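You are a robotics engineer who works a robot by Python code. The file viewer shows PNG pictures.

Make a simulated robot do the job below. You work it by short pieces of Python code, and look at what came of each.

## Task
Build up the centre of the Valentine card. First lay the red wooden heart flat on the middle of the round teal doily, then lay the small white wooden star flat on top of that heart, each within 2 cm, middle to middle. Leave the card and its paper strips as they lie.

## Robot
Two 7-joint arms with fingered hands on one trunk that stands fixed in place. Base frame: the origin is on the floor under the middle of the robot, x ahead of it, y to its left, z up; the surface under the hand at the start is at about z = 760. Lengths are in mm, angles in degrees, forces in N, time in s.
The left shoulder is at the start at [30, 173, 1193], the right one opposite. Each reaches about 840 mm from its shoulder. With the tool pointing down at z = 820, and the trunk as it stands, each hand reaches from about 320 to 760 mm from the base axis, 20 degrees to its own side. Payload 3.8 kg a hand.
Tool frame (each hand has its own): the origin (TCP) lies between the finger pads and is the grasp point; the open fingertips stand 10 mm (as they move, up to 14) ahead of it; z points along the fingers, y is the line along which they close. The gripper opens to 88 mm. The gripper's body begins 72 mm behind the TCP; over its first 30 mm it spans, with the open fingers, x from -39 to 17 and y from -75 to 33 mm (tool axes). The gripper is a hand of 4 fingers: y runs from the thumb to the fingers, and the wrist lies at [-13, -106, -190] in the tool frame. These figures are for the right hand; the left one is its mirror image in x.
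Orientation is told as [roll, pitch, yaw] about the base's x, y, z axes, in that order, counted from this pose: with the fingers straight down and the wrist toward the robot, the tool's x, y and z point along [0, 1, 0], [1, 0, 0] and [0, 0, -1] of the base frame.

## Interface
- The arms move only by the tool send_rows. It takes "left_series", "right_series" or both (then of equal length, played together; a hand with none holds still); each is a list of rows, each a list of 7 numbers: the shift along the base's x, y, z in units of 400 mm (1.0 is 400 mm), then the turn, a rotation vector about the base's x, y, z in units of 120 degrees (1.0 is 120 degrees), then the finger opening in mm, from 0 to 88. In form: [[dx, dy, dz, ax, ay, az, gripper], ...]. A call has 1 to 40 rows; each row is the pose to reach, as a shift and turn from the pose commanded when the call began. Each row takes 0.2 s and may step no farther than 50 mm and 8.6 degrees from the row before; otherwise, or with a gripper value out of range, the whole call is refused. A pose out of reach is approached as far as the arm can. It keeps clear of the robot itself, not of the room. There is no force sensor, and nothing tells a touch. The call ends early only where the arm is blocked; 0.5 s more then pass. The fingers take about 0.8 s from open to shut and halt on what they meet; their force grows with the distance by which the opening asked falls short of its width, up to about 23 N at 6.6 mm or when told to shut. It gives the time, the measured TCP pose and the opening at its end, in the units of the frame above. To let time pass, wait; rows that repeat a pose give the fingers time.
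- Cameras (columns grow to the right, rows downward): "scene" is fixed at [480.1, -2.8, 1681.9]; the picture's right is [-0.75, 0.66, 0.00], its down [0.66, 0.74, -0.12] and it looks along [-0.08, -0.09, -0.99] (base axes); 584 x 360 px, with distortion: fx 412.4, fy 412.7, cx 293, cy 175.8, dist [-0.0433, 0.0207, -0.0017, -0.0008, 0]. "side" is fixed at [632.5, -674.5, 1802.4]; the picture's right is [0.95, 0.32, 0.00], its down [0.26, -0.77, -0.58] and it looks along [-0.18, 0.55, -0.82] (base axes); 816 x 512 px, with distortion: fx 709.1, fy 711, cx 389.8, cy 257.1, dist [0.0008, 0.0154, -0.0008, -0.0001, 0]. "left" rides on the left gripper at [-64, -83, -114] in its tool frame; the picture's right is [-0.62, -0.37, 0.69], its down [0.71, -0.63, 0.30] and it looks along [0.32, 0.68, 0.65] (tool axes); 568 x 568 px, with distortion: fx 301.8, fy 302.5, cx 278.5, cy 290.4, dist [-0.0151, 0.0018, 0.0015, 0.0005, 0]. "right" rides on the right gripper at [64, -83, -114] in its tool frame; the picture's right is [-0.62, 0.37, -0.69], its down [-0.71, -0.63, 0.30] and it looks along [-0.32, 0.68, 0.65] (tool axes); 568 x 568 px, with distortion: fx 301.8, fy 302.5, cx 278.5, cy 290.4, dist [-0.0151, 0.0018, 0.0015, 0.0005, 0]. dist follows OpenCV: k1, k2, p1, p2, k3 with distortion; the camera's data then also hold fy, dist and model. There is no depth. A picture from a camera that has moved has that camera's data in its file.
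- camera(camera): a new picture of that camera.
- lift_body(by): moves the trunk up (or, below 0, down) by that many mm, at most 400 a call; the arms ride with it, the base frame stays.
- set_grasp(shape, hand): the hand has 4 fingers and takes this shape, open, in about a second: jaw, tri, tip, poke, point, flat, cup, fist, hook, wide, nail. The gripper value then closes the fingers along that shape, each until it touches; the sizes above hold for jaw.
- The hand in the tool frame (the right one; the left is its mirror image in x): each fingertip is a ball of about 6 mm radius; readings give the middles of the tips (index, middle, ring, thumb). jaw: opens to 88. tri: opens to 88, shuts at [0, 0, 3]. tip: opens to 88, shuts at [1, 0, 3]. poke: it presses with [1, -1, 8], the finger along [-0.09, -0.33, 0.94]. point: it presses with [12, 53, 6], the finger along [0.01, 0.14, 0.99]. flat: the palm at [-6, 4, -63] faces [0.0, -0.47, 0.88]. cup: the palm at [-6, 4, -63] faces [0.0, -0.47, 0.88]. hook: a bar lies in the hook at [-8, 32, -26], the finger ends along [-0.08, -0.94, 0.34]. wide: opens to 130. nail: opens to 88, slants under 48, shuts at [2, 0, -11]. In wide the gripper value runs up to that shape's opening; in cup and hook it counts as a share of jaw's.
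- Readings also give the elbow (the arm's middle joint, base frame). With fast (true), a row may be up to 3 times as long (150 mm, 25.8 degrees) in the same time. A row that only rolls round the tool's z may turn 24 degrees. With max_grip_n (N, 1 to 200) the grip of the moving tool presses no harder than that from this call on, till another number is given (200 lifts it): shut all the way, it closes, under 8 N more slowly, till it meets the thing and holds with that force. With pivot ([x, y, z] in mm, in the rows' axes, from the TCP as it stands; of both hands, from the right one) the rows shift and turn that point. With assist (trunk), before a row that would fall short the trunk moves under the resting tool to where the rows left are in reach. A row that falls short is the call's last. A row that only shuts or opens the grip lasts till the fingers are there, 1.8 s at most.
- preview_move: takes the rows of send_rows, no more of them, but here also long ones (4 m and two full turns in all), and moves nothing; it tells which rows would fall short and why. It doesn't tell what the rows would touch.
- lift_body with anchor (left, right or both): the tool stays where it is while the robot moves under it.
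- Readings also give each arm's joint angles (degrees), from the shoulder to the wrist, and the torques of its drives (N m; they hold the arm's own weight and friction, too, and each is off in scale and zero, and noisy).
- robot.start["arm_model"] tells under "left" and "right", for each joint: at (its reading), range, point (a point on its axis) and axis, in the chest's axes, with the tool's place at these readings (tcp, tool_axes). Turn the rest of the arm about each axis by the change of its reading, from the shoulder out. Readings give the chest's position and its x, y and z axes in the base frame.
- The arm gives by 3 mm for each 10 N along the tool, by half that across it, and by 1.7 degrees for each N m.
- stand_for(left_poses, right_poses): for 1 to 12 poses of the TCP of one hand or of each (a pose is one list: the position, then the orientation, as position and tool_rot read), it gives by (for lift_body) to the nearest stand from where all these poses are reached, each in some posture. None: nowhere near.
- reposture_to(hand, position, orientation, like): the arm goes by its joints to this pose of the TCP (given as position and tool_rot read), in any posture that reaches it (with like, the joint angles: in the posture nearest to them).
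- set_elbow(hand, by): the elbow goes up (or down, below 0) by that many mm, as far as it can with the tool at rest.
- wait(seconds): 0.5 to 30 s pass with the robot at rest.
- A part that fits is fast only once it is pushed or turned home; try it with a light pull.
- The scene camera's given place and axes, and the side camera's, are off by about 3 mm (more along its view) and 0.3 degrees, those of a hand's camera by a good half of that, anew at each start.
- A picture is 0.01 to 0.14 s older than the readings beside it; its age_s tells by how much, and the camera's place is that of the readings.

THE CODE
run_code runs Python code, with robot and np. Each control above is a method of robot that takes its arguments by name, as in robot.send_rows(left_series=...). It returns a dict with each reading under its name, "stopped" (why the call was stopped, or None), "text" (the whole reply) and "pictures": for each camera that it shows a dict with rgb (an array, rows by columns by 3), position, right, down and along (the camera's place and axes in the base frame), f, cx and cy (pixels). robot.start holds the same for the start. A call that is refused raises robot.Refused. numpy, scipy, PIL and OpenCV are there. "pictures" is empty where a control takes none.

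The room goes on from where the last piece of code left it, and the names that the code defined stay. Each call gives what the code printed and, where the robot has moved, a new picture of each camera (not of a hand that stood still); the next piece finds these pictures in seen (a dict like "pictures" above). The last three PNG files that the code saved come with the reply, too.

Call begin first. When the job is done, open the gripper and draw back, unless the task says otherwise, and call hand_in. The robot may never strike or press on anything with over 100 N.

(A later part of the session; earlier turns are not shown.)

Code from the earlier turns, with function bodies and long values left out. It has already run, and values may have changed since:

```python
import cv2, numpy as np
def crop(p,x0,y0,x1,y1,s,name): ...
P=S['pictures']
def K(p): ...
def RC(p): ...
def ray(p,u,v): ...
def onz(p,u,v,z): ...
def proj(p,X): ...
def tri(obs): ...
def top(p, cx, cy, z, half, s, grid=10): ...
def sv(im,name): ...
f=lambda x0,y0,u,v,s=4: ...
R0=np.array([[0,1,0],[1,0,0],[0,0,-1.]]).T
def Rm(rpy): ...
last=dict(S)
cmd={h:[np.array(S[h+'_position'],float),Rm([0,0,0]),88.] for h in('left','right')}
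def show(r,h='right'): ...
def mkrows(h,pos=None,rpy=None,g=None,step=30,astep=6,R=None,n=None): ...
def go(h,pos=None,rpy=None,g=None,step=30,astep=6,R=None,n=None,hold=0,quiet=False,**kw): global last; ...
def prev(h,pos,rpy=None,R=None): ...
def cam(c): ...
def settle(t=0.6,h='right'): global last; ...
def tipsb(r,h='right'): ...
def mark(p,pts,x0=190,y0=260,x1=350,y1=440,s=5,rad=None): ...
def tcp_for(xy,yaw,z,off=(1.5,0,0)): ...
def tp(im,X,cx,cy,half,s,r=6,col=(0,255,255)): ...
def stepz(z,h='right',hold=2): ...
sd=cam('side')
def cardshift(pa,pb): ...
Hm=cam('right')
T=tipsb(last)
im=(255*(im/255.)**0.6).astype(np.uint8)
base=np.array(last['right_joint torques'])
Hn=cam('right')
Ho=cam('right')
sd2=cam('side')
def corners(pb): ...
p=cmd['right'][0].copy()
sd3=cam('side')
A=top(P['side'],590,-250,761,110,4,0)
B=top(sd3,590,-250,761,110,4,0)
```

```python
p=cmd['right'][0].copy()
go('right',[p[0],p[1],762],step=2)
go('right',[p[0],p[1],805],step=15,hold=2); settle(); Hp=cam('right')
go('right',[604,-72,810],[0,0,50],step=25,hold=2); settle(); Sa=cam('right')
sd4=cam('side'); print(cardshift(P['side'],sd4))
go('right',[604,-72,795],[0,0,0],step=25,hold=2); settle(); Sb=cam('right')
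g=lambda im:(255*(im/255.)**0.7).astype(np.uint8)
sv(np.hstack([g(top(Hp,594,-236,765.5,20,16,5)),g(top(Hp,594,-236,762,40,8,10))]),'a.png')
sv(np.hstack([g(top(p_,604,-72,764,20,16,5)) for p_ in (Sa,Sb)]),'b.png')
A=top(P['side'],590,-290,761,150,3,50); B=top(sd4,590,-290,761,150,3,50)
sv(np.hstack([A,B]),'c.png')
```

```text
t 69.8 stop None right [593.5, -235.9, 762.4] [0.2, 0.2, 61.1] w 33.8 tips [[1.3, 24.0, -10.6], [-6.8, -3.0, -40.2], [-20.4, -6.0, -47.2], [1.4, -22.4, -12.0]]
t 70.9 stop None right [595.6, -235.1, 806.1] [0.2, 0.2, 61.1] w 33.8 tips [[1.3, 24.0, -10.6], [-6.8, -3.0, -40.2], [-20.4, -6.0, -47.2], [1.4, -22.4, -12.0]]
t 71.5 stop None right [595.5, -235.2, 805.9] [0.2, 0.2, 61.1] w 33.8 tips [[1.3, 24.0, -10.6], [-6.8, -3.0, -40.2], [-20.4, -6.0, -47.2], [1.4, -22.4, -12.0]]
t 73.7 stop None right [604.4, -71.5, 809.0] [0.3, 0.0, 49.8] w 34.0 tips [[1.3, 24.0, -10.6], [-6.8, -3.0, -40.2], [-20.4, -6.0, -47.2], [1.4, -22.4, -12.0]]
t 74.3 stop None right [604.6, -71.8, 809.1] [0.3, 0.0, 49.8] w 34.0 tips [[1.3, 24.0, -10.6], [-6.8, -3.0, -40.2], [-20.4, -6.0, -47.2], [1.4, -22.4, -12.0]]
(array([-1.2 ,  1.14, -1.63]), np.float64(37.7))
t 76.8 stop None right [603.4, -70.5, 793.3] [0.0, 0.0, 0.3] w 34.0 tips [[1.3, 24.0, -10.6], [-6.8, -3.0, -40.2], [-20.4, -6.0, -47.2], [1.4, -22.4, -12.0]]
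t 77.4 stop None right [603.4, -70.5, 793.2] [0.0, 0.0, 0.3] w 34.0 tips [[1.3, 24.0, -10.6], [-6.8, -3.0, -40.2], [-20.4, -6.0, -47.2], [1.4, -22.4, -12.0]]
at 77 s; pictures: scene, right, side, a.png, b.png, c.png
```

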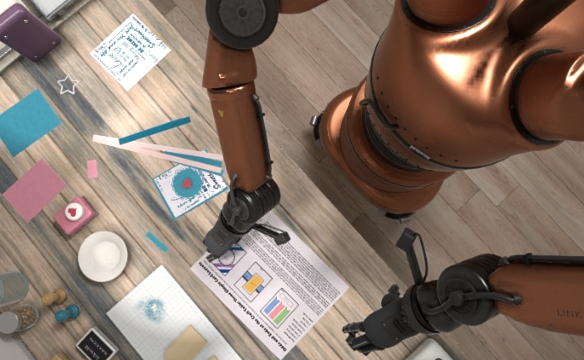

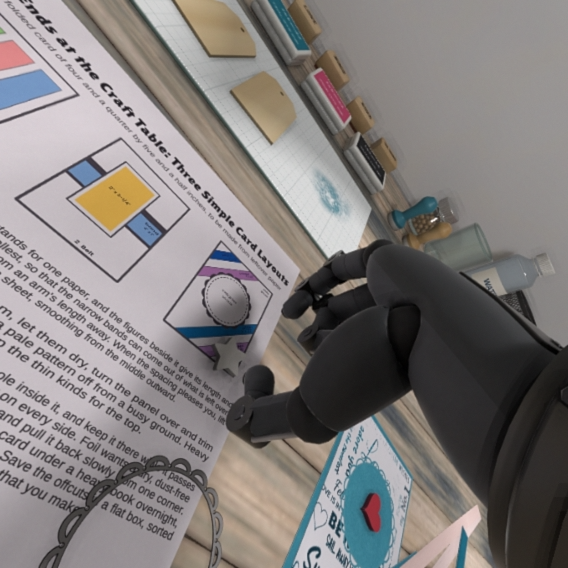

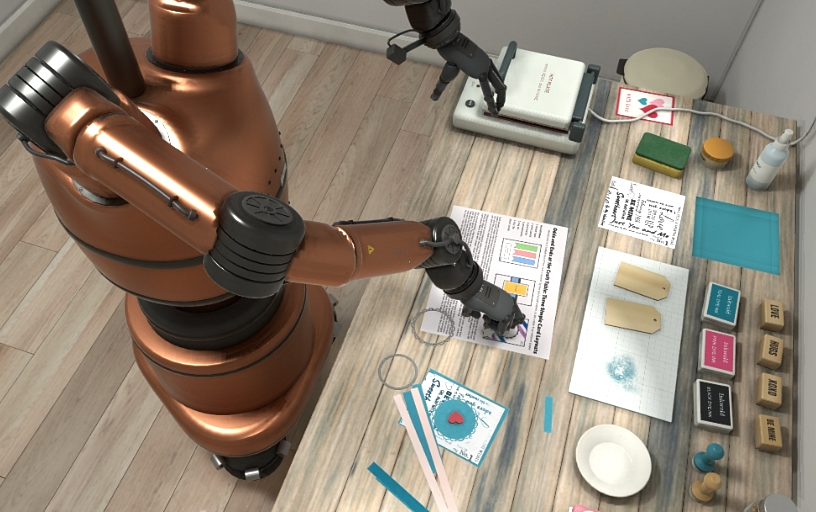

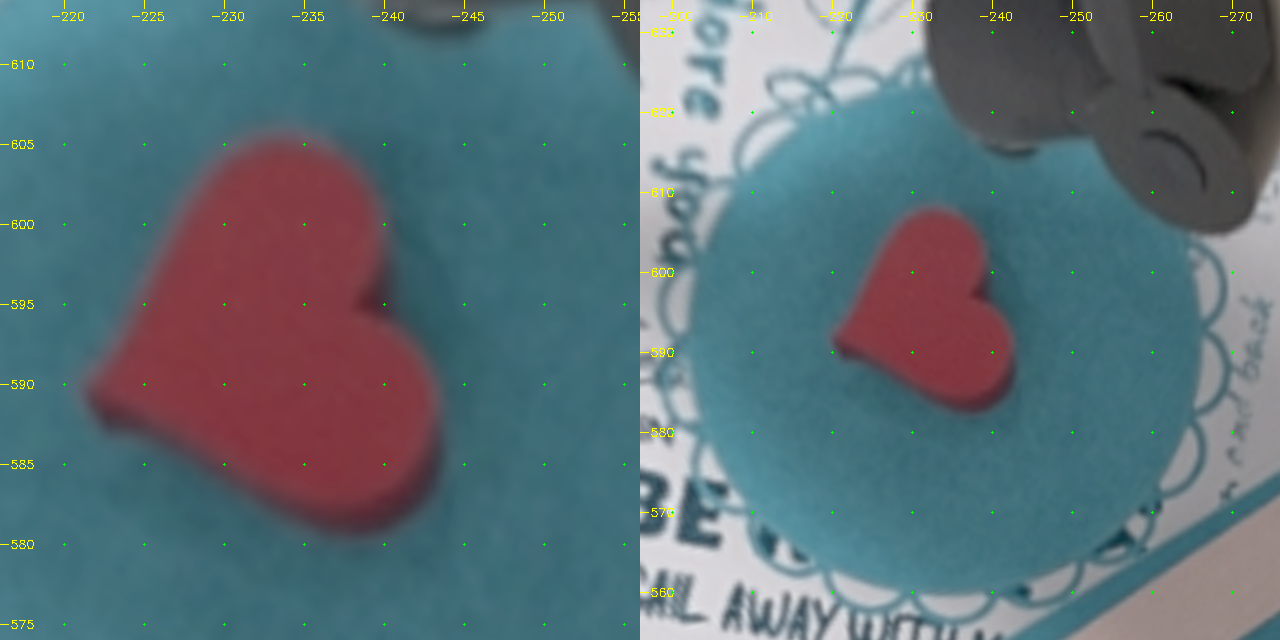

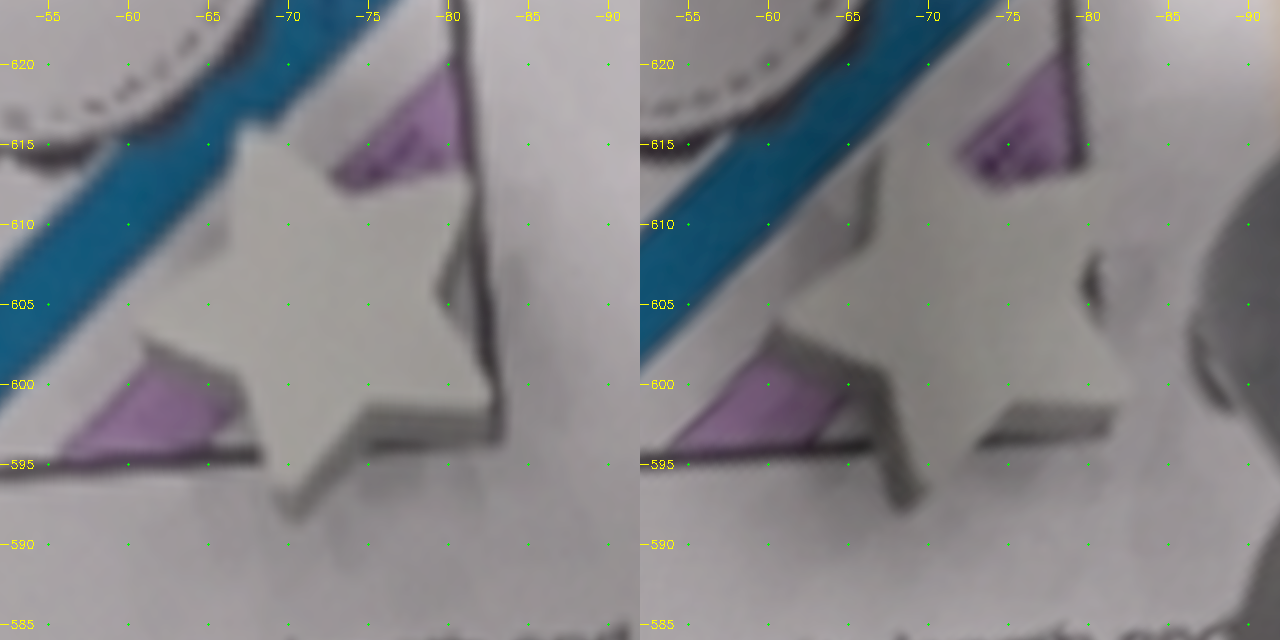

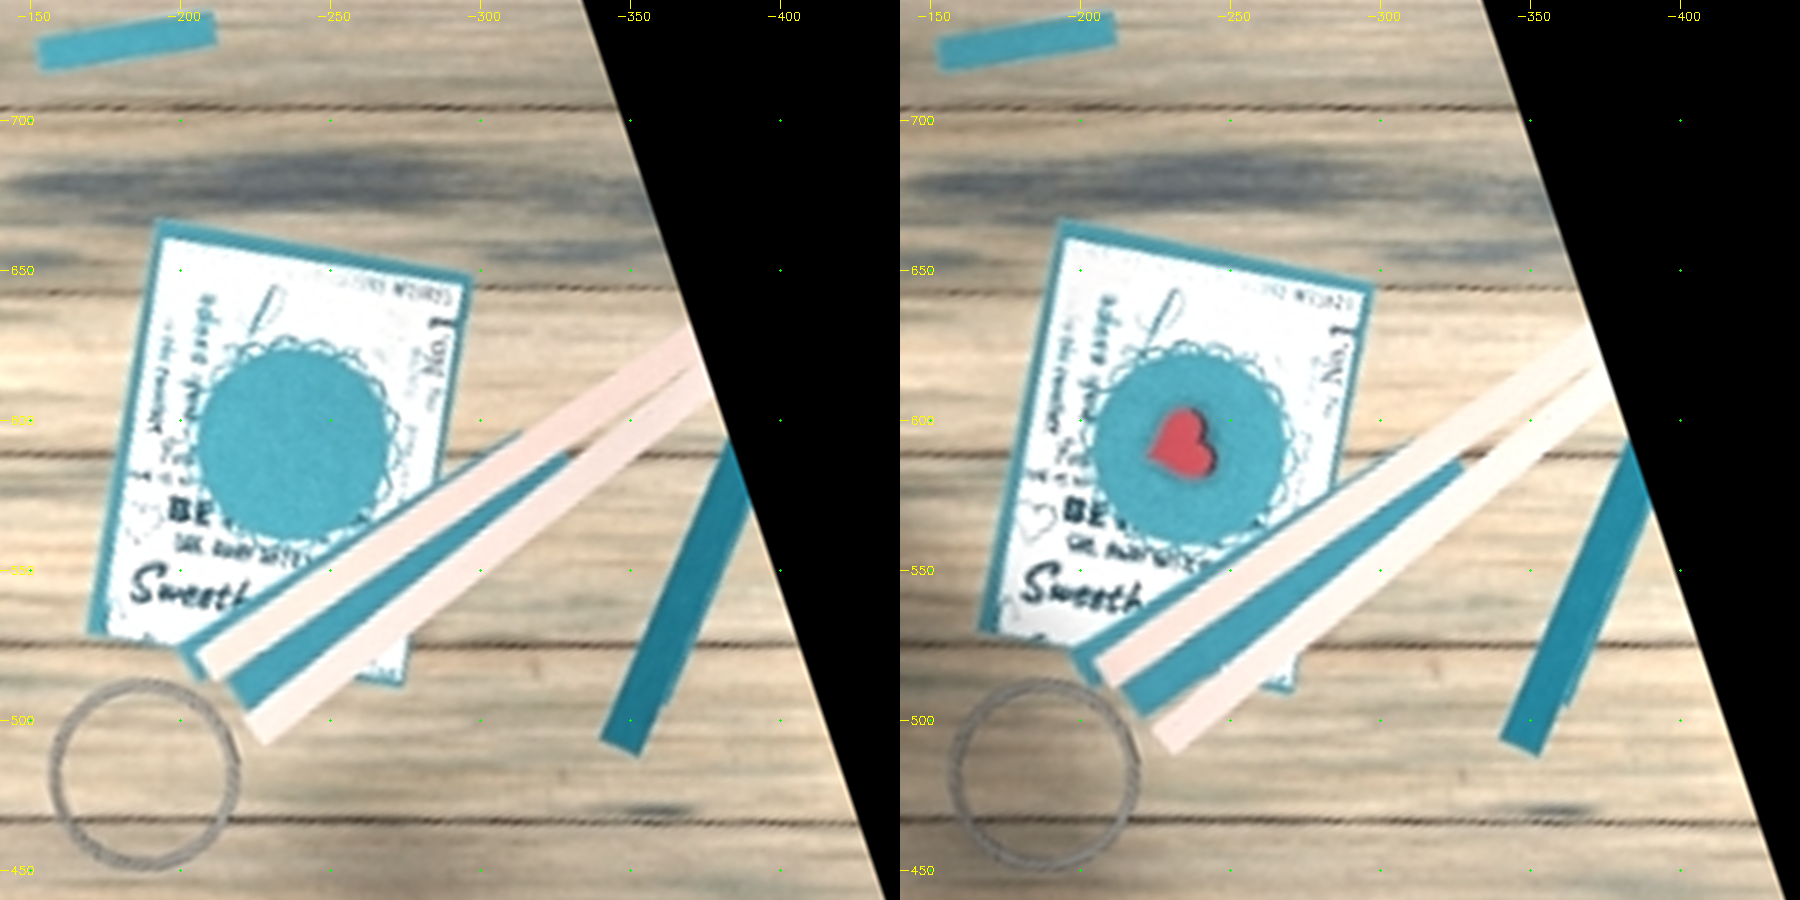

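```python
yaw=40; SG=(603.2,-70.4)
go('right',tcp_for(SG,yaw,775,off=(1.8,0,0)),[0,0,yaw],g=29,step=12,hold=2)
stepz(765); stepz(760); settle()
Sc=cam('right'); T=tipsb(last); print(T)
im=g(top(Sc,604,-72,764,30,13,5))
a=tp(im,T[0],604,-72,30,13);b=tp(im,T[3],604,-72,30,13);cv2.line(im,a,b,(0,255,255),1)
sv(im,'a.png'); sv(mark(Sc,[T[0],T[3]],rad=6),'b.png')
```

```text
t 79.6 stop None right [604.0, -70.5, 774.6] [-0.2, 0.1, 39.8] w 29.0 tips [[0.9, 20.5, -10.0], [-6.8, -3.0, -40.2], [-20.4, -6.0, -47.2], [1.2, -20.4, -10.7]]
cmd 765 pos [603.4, -72.3, 766.3] [-0.2, 0.1, 39.8] w 29.0 tips [0.9, 20.5, -10.0] [1.2, -20.4, -10.7] tq [-5.74, -17.35, 2.83, -3.27, 0.14, -0.3, -0.09]
cmd 760 pos [600.6, -72.0, 761.2] [-0.2, 0.1, 40.2] w 29.0 tips [0.9, 20.5, -10.0] [1.2, -20.4, -10.7] tq [-5.73, -17.14, 2.61, -3.57, 0.12, -0.36, -0.03]
t 81.7 stop None right [600.8, -72.1, 761.5] [-0.2, 0.1, 40.2] w 29.0 tips [[0.9, 20.5, -10.0], [-6.8, -3.0, -40.2], [-20.4, -6.0, -47.2], [1.2, -20.4, -10.7]]
[[615.86768216 -58.14280211 771.46100303]
 [602.86074854 -79.07765921 801.72866624]
 [609.3411583  -91.37498983 808.7813217 ]
 [584.43419065 -84.31019023 772.23133444]]
at 82 s; pictures: scene, right, side, a.png, b.png
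```

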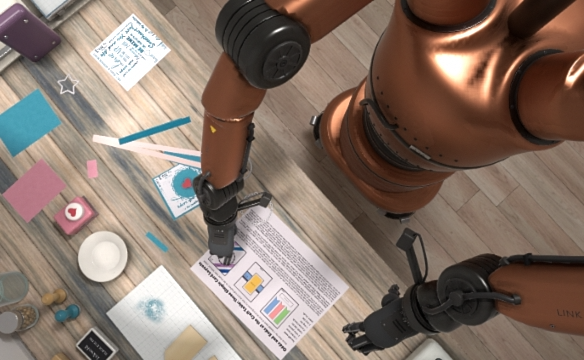

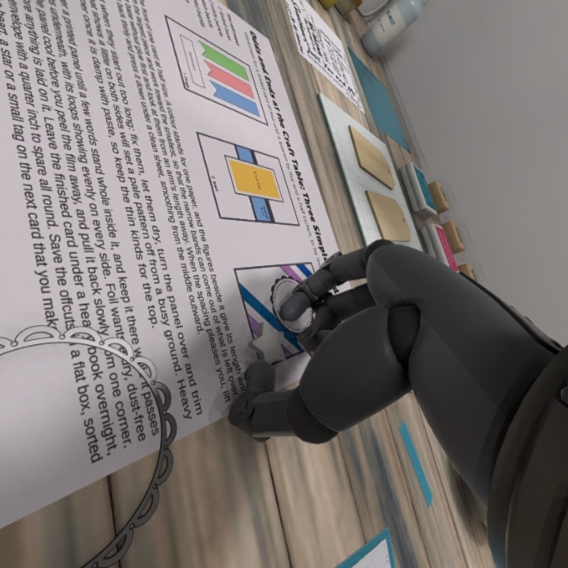

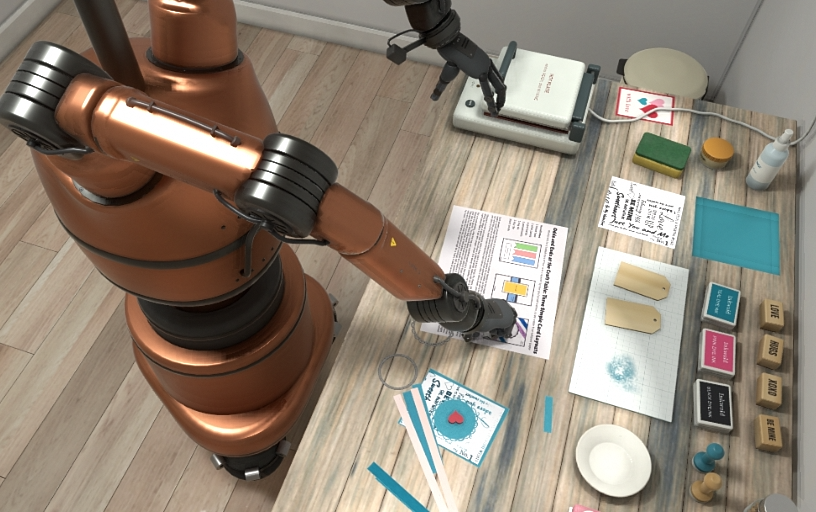

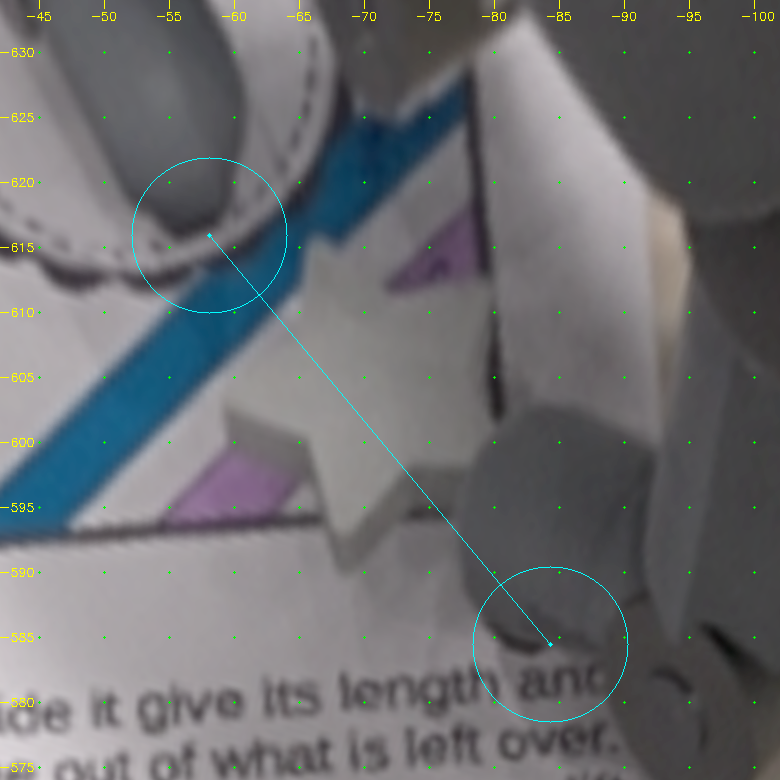

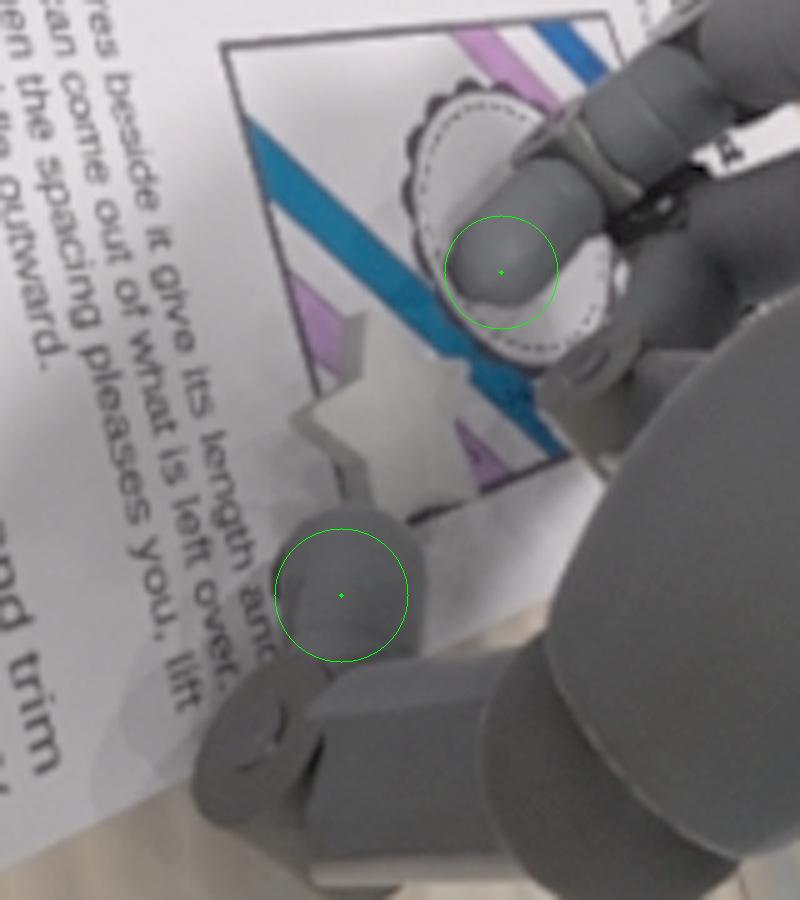

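```python
AX=np.array([P['right'][k] for k in('right','down','along')])@R0   # camera axes in tool frame
CP=np.array([64.,-83.,-114.])
def fixp(p,pos=None,R=None):
    pos=cmd['right'][0] if pos is None else pos; R=cmd['right'][1] if R is None else R
    q=dict(p); q['position']=pos+R@CP
    q['right'],q['down'],q['along']=(AX@R.T); return q
def tipsc(r): return cmd['right'][0]+np.array(r['right_fingertips'])@cmd['right'][1].T
print(cmd['right'][0],Sc['position'],fixp(Sc)['position'])
def view(p,cx,cy,z,half=30,s=13):
    q=fixp(p); T=tipsc(last); im=g(top(q,cx,cy,z,half,s,5))
    a=tp(im,T[0],cx,cy,half,s);b=tp(im,T[3],cx,cy,half,s);cv2.line(im,a,b,(0,255,255),1); return im
sv(view(Sc,604,-72,764),'a.png')
sv(mark(fixp(Sc),tipsc(last)[[0,3]],rad=6),'b.png')
```

```text
[604.3570177 -71.77888   760.       ] [496.8 -75.3 874.2] [499.6369219  -76.10340724 874.        ]
at 82 s; pictures: a.png, b.png
```

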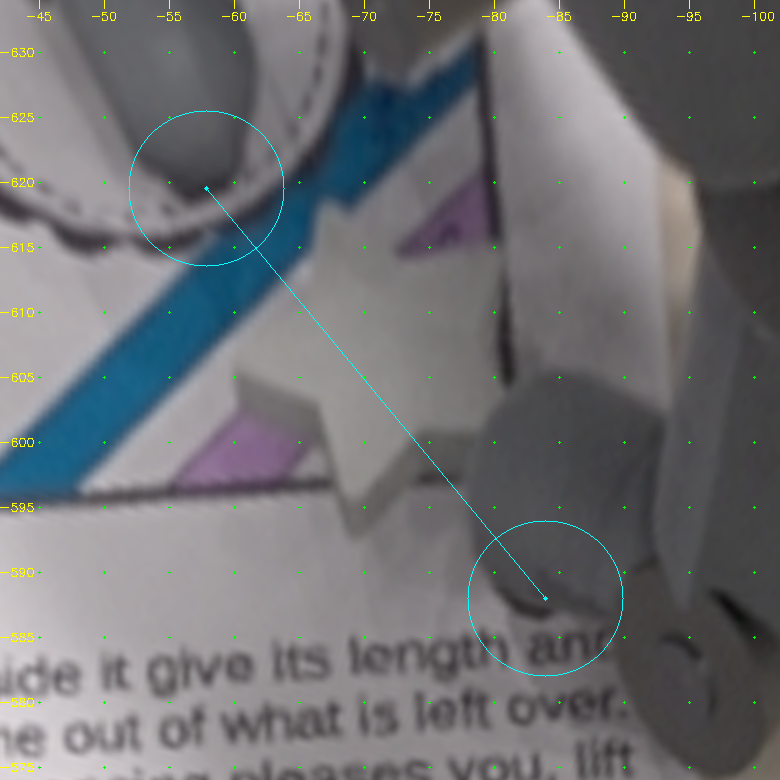

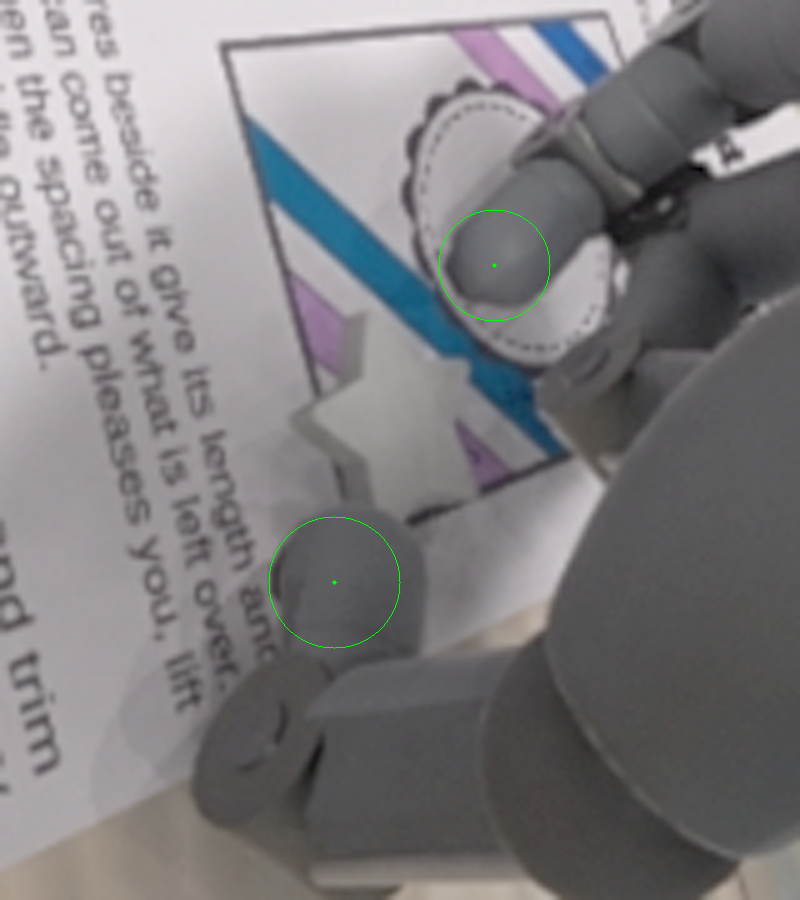

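```python
bs=[stepz(z)['right_joint torques'] for z in (759,758,757.2)]
base=np.mean(bs,0); print(base)
for z in (756.4,755.7,755.0,754.4):
    r=stepz(z,hold=2); d=np.array(r['right_joint torques'])-base
    sc_=(d[1]/0.5/0.3**2*0.25+d[3]*0.3/0.15**2+d[5]*0.08/0.035**2)
    print(np.round(d,2))
    if d[5]>0.09 or d[1]>1.0 or d[3]>0.55: break
Sd=cam('right'); sv(view(Sd,604,-72,764),'a.png')
```

```text
cmd 759 pos [603.0, -71.7, 759.3] [-0.2, 0.1, 40.2] w 29.0 tips [0.9, 20.5, -10.0] [1.2, -20.4, -10.7] tq [-6.15, -16.72, 2.45, -3.5, 0.1, -0.4, -0.02]
cmd 758 pos [603.4, -71.6, 758.9] [-0.2, 0.1, 40.2] w 29.0 tips [0.9, 20.5, -10.0] [1.2, -20.4, -10.7] tq [-5.63, -16.9, 2.37, -3.5, 0.12, -0.31, -0.08]
cmd 757.2 pos [603.4, -72.6, 757.7] [-0.2, 0.1, 40.2] w 29.0 tips [0.9, 20.5, -10.0] [1.2, -20.4, -10.7] tq [-5.4, -17.3, 2.78, -3.32, 0.2, -0.32, -0.06]
[ -5.72666667 -16.97333333   2.53333333  -3.44         0.14
  -0.34333333  -0.05333333]
cmd 756.4 pos [603.6, -71.5, 756.8] [-0.1, 0.1, 40.2] w 29.0 tips [0.9, 20.5, -10.0] [1.2, -20.4, -10.7] tq [-5.69, -17.0, 2.51, -3.38, 0.14, -0.34, -0.06]
[ 0.04 -0.03 -0.02  0.06  0.    0.   -0.01]
cmd 755.7 pos [605.1, -73.7, 756.0] [-0.2, 0.0, 40.2] w 29.1 tips [0.9, 20.5, -10.0] [1.2, -20.4, -10.7] tq [-5.25, -16.33, 2.29, -3.05, 0.12, -0.2, -0.09]
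[ 0.48  0.64 -0.24  0.39 -0.02  0.14 -0.04]
at 85 s; pictures: scene, right, side, a.png
```

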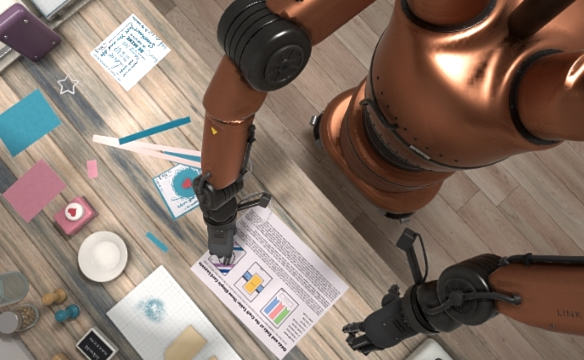

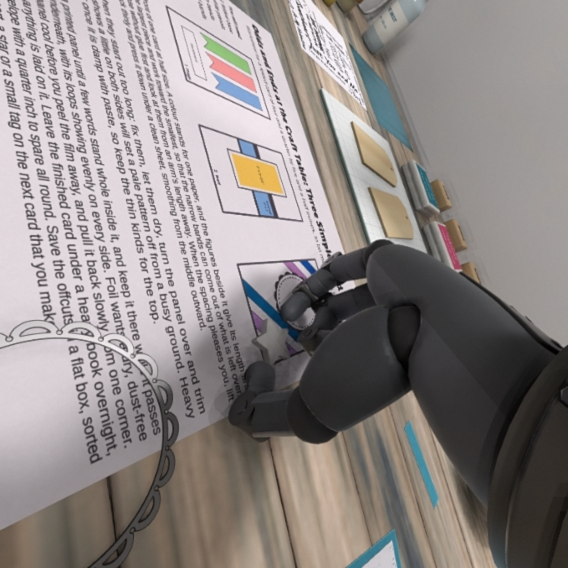

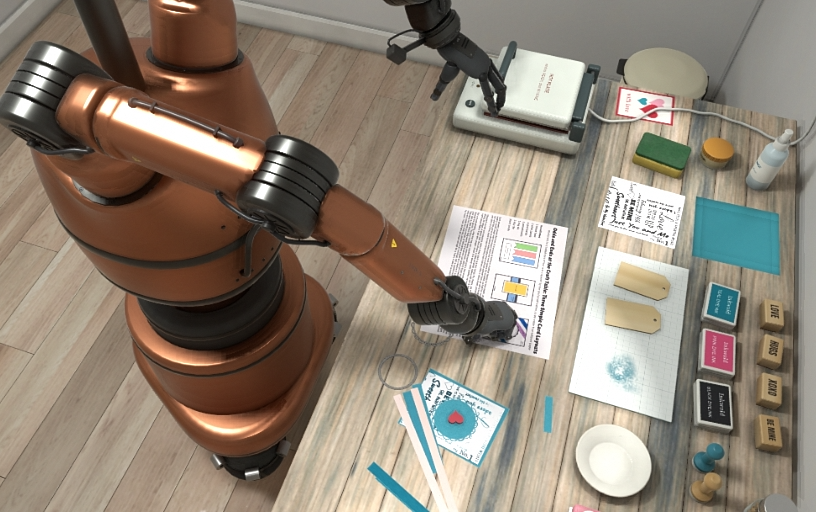

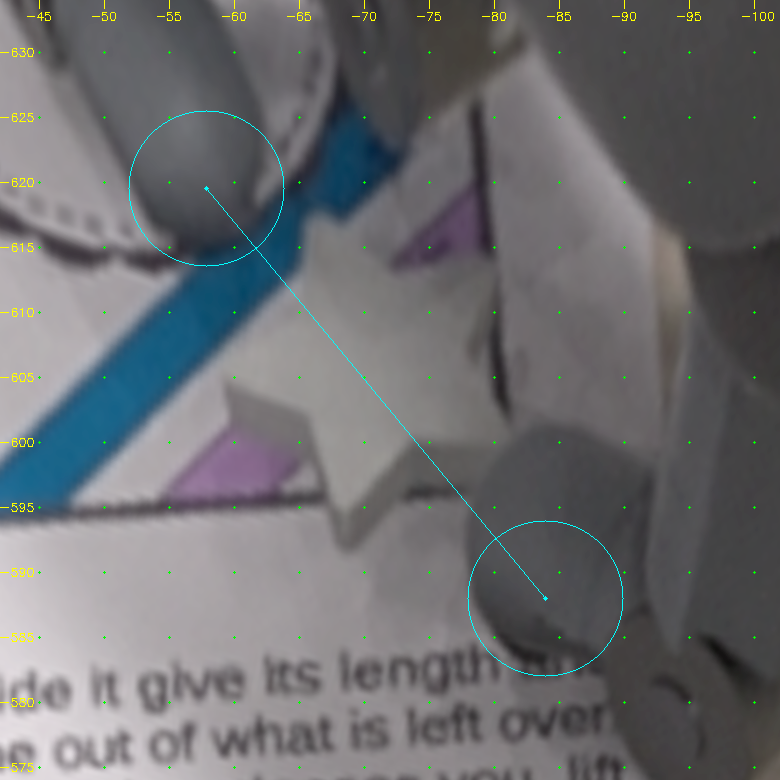

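```python
r=go('right',g=0,hold=3,max_grip_n=5); print(r['right_joint torques'])
Se=cam('right'); sv(view(Se,604,-72,764),'a.png'); sv(mark(Se,[]),'b.png')
```

```text
t 86.9 stop None right [604.9, -73.8, 755.5] [-0.2, 0.1, 40.2] w 14.1 tips [[1.1, 11.0, -11.6], [-7.5, -2.7, -44.0], [-20.4, -5.2, -49.9], [1.3, -15.3, -12.1]]
[-5.71, -16.64, 2.42, -3.71, 0.14, -0.34, -0.04]
at 87 s; pictures: scene, right, side, a.png, b.png
```

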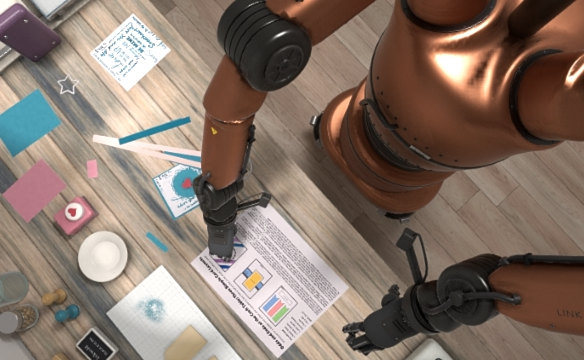

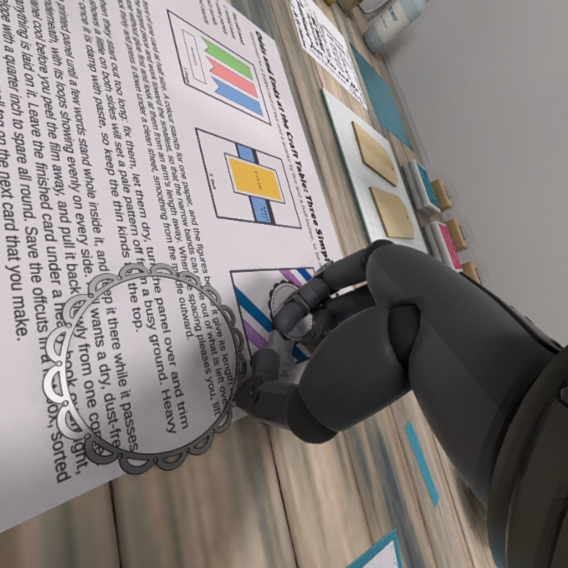

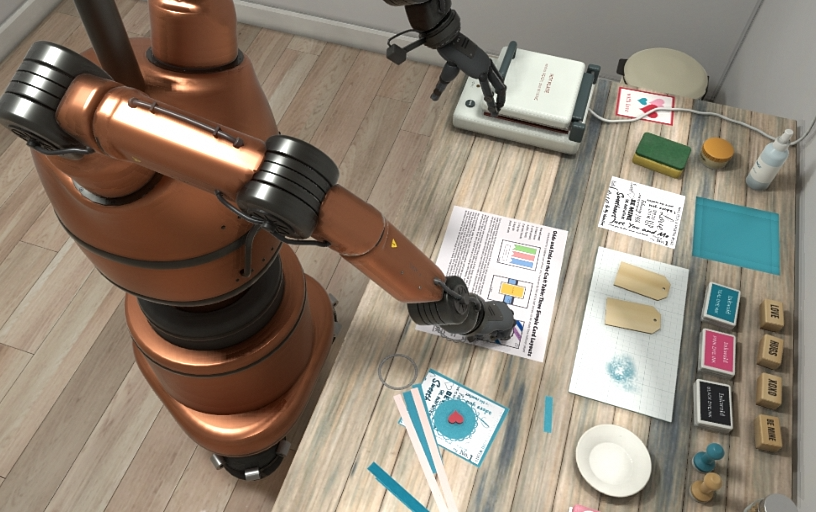

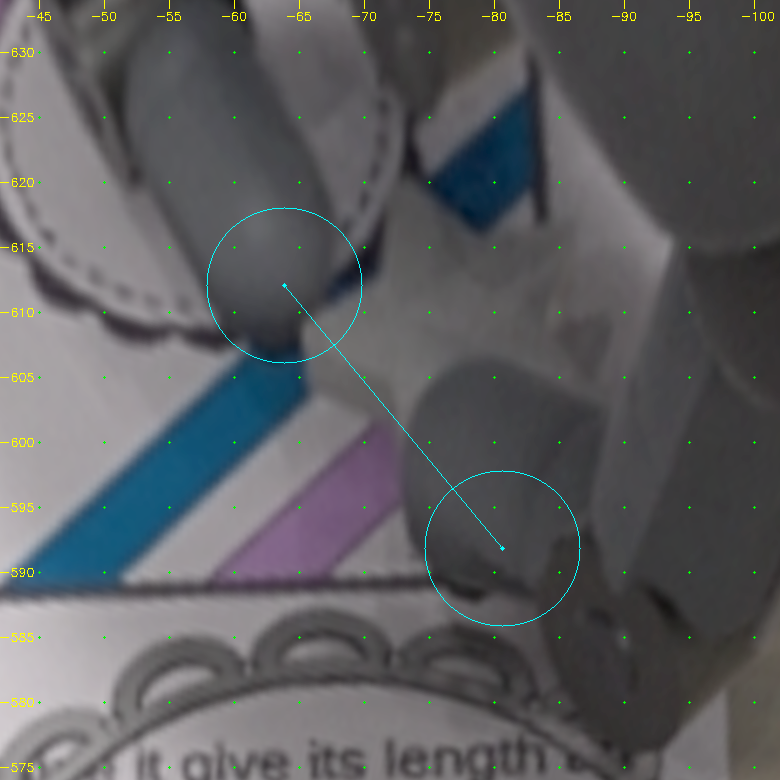

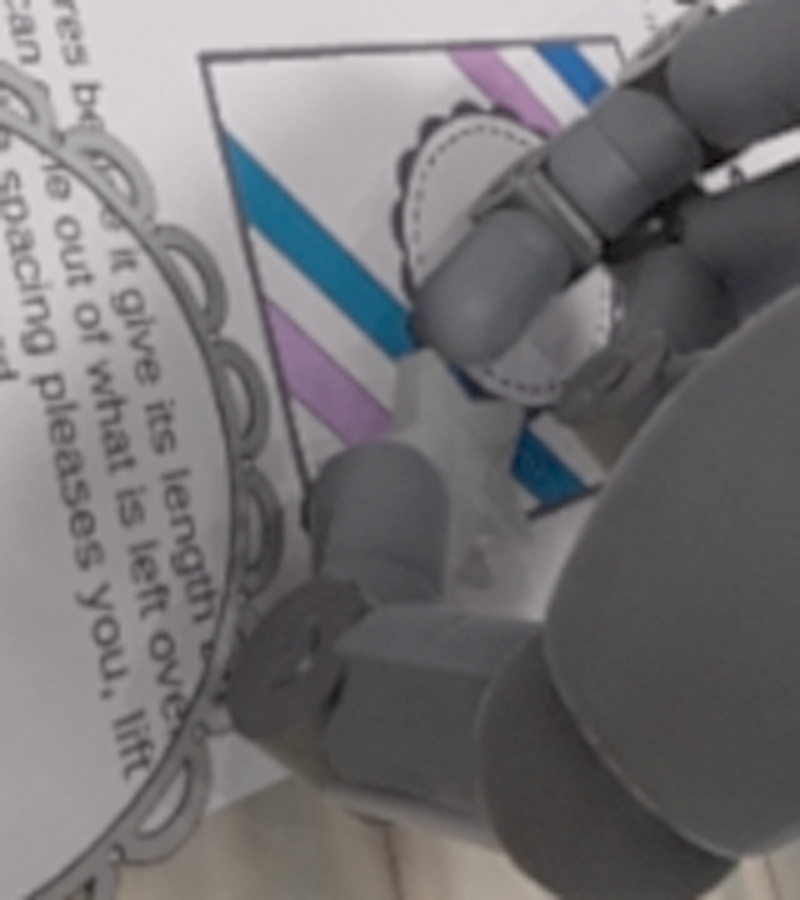

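```python
A=g(top(fixp(Sd),560,-75,761,100,4.5,20)); B=g(top(fixp(Se),560,-75,761,100,4.5,20))
sv(np.hstack([A,B]),'a.png')
Sf=cam('right'); print(np.abs(Sf['rgb'].astype(int)-Se['rgb']).mean())
im=cv2.resize(Sf['rgb'][290:400,230:330],None,fx=9,fy=9,interpolation=cv2.INTER_CUBIC).astype(float)
sv(np.clip((im-20)*2.0,0,255).astype(np.uint8),'b.png')
sd5=cam('side'); sc5=cam('scene')
sv(np.hstack([top(sd5,560,-20,761,200,2.2,50),top(sc5,560,-20,761,200,2.2,50)]),'c.png')
```

```text
4.202547444290154
at 87 s; pictures: a.png, b.png, c.png
```

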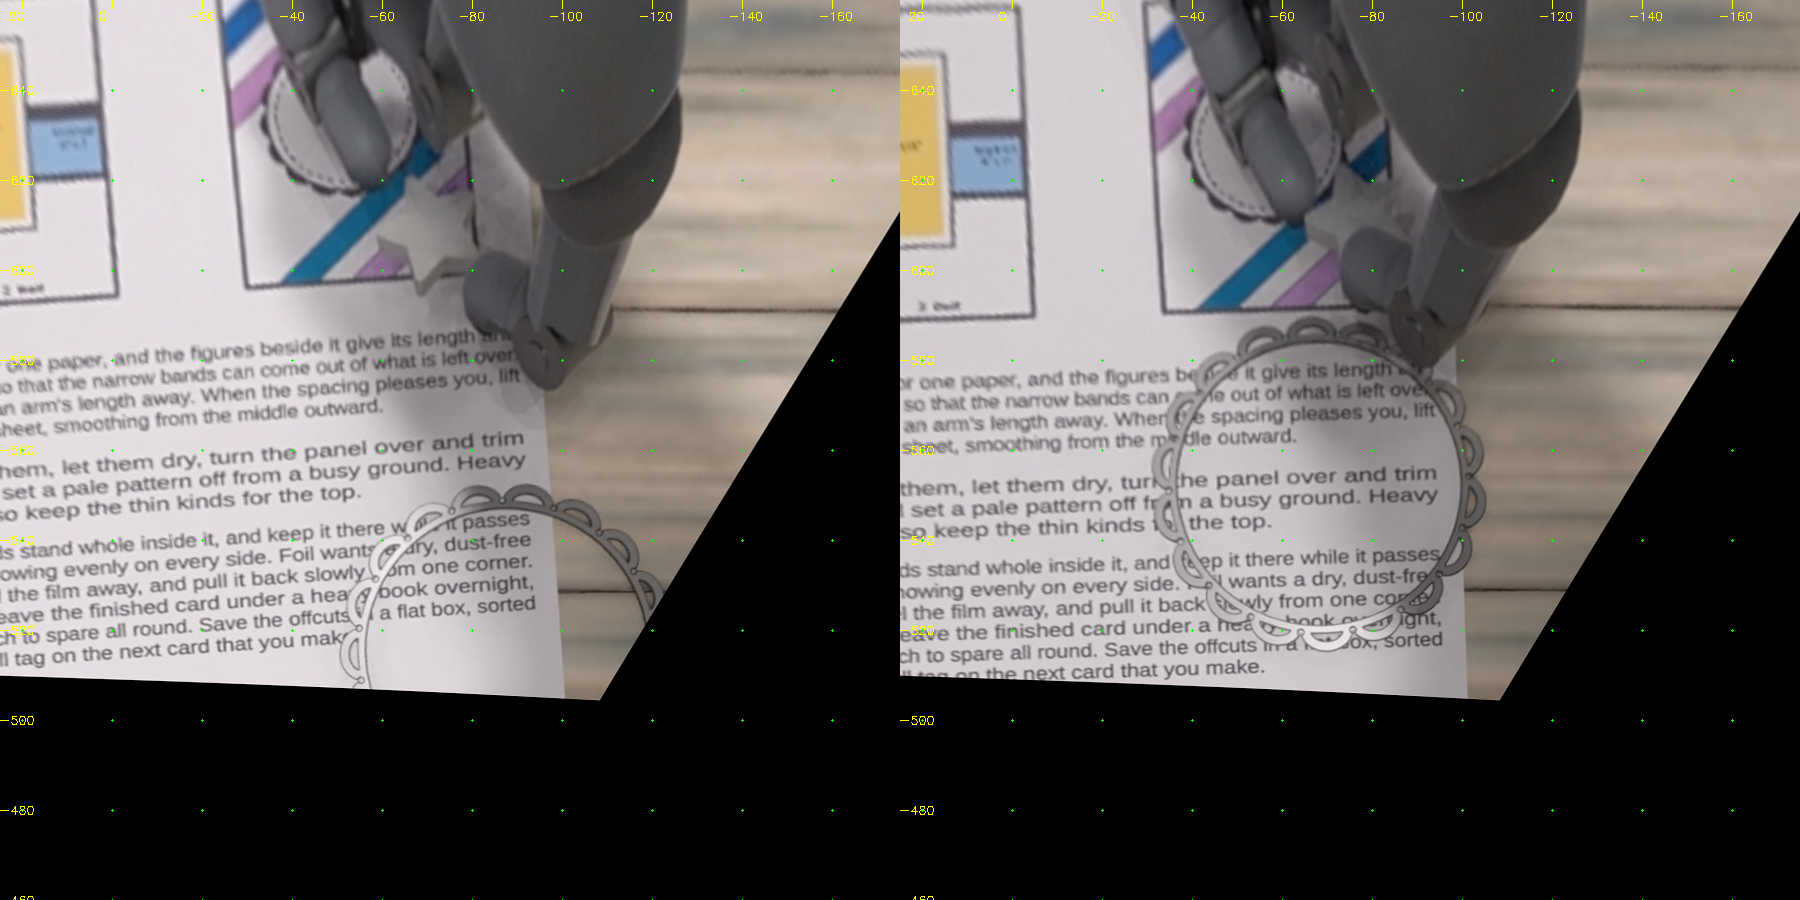

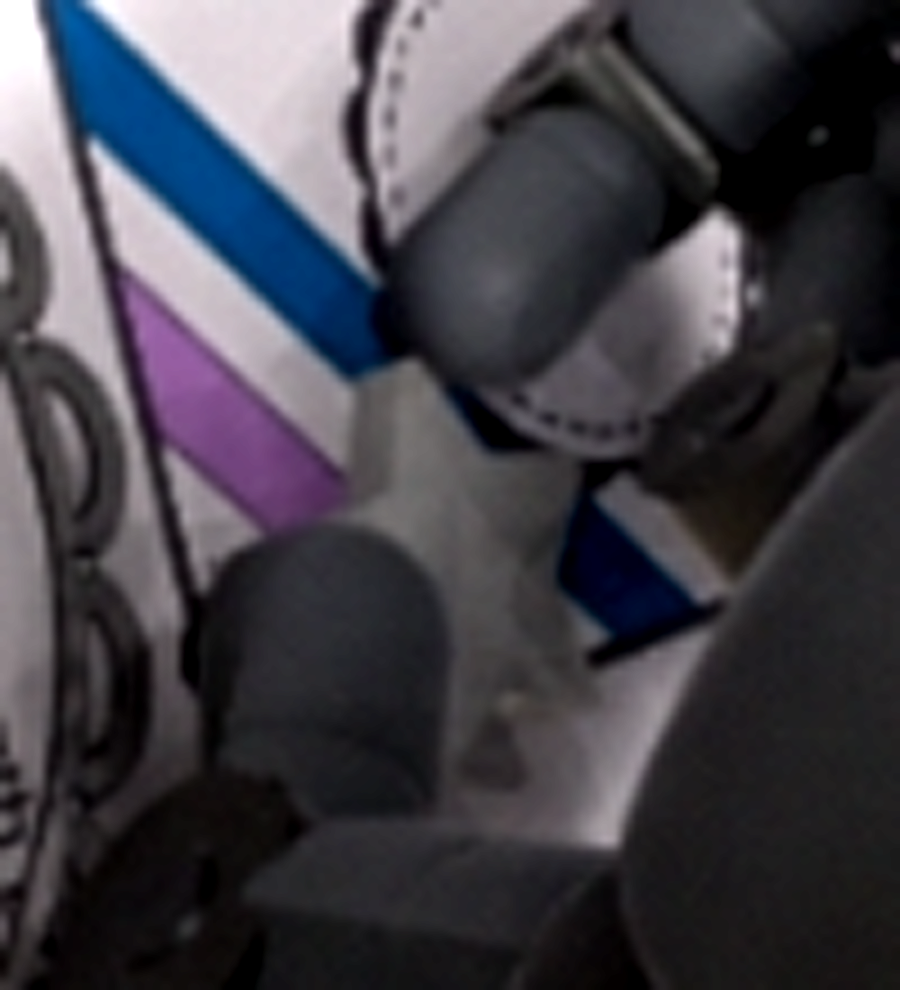

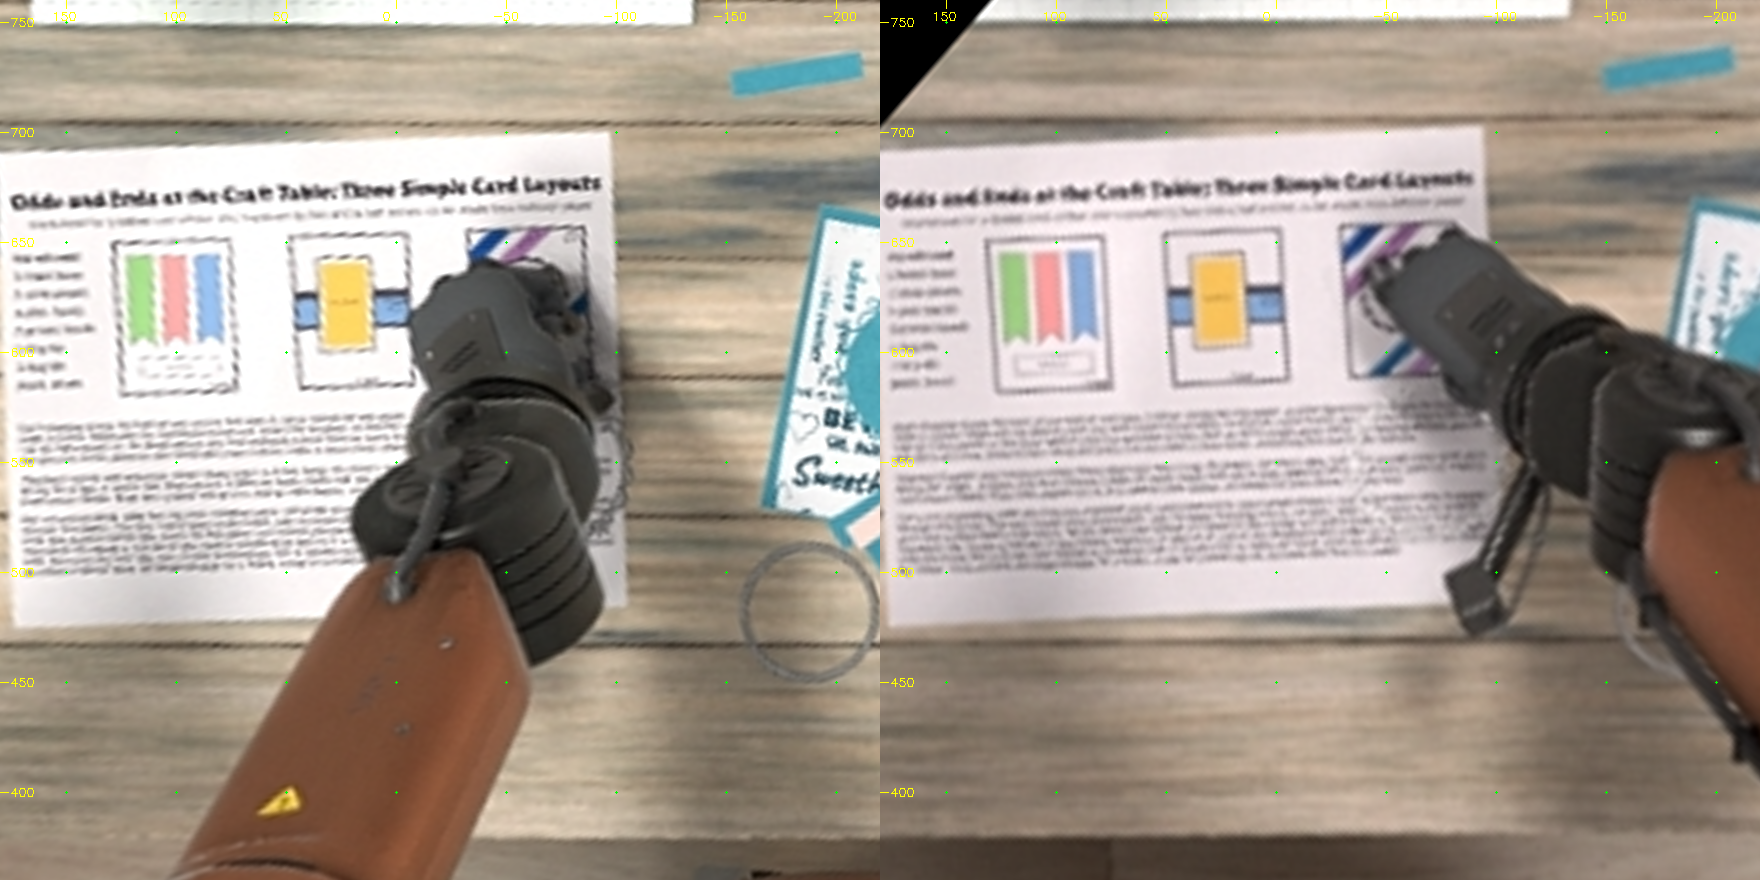

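```python
def zoom(p,x0=225,y0=290,x1=325,y1=400,s=6,gain=1.9):
    im=cv2.resize(p['rgb'][y0:y1,x0:x1],None,fx=s,fy=s,interpolation=cv2.INTER_CUBIC).astype(float)
    return np.clip((im-15)*gain,0,255).astype(np.uint8)
ims=[zoom(Sf)]
for z in (757.2,759.5):
    stepz(z,hold=2); Sg=cam('right'); ims.append(zoom(Sg))
sv(np.hstack(ims),'a.png')
sv(g(top(fixp(Sg),570,-75,761,70,6,20)),'b.png')
```

```text
cmd 757.2 pos [603.8, -71.3, 757.0] [-0.2, 0.1, 40.2] w 13.8 tips [1.1, 11.0, -11.6] [1.3, -15.3, -12.1] tq [-5.53, -17.43, 2.64, -3.25, 0.18, -0.29, -0.07]
cmd 759.5 pos [604.0, -72.7, 759.6] [-0.2, 0.1, 40.2] w 7.8 tips [4.0, 7.0, -12.1] [1.6, -11.1, -12.5] tq [-5.74, -16.98, 2.39, -3.6, 0.12, -0.36, -0.03]
at 89 s; pictures: scene, right, side, a.png, b.png
```

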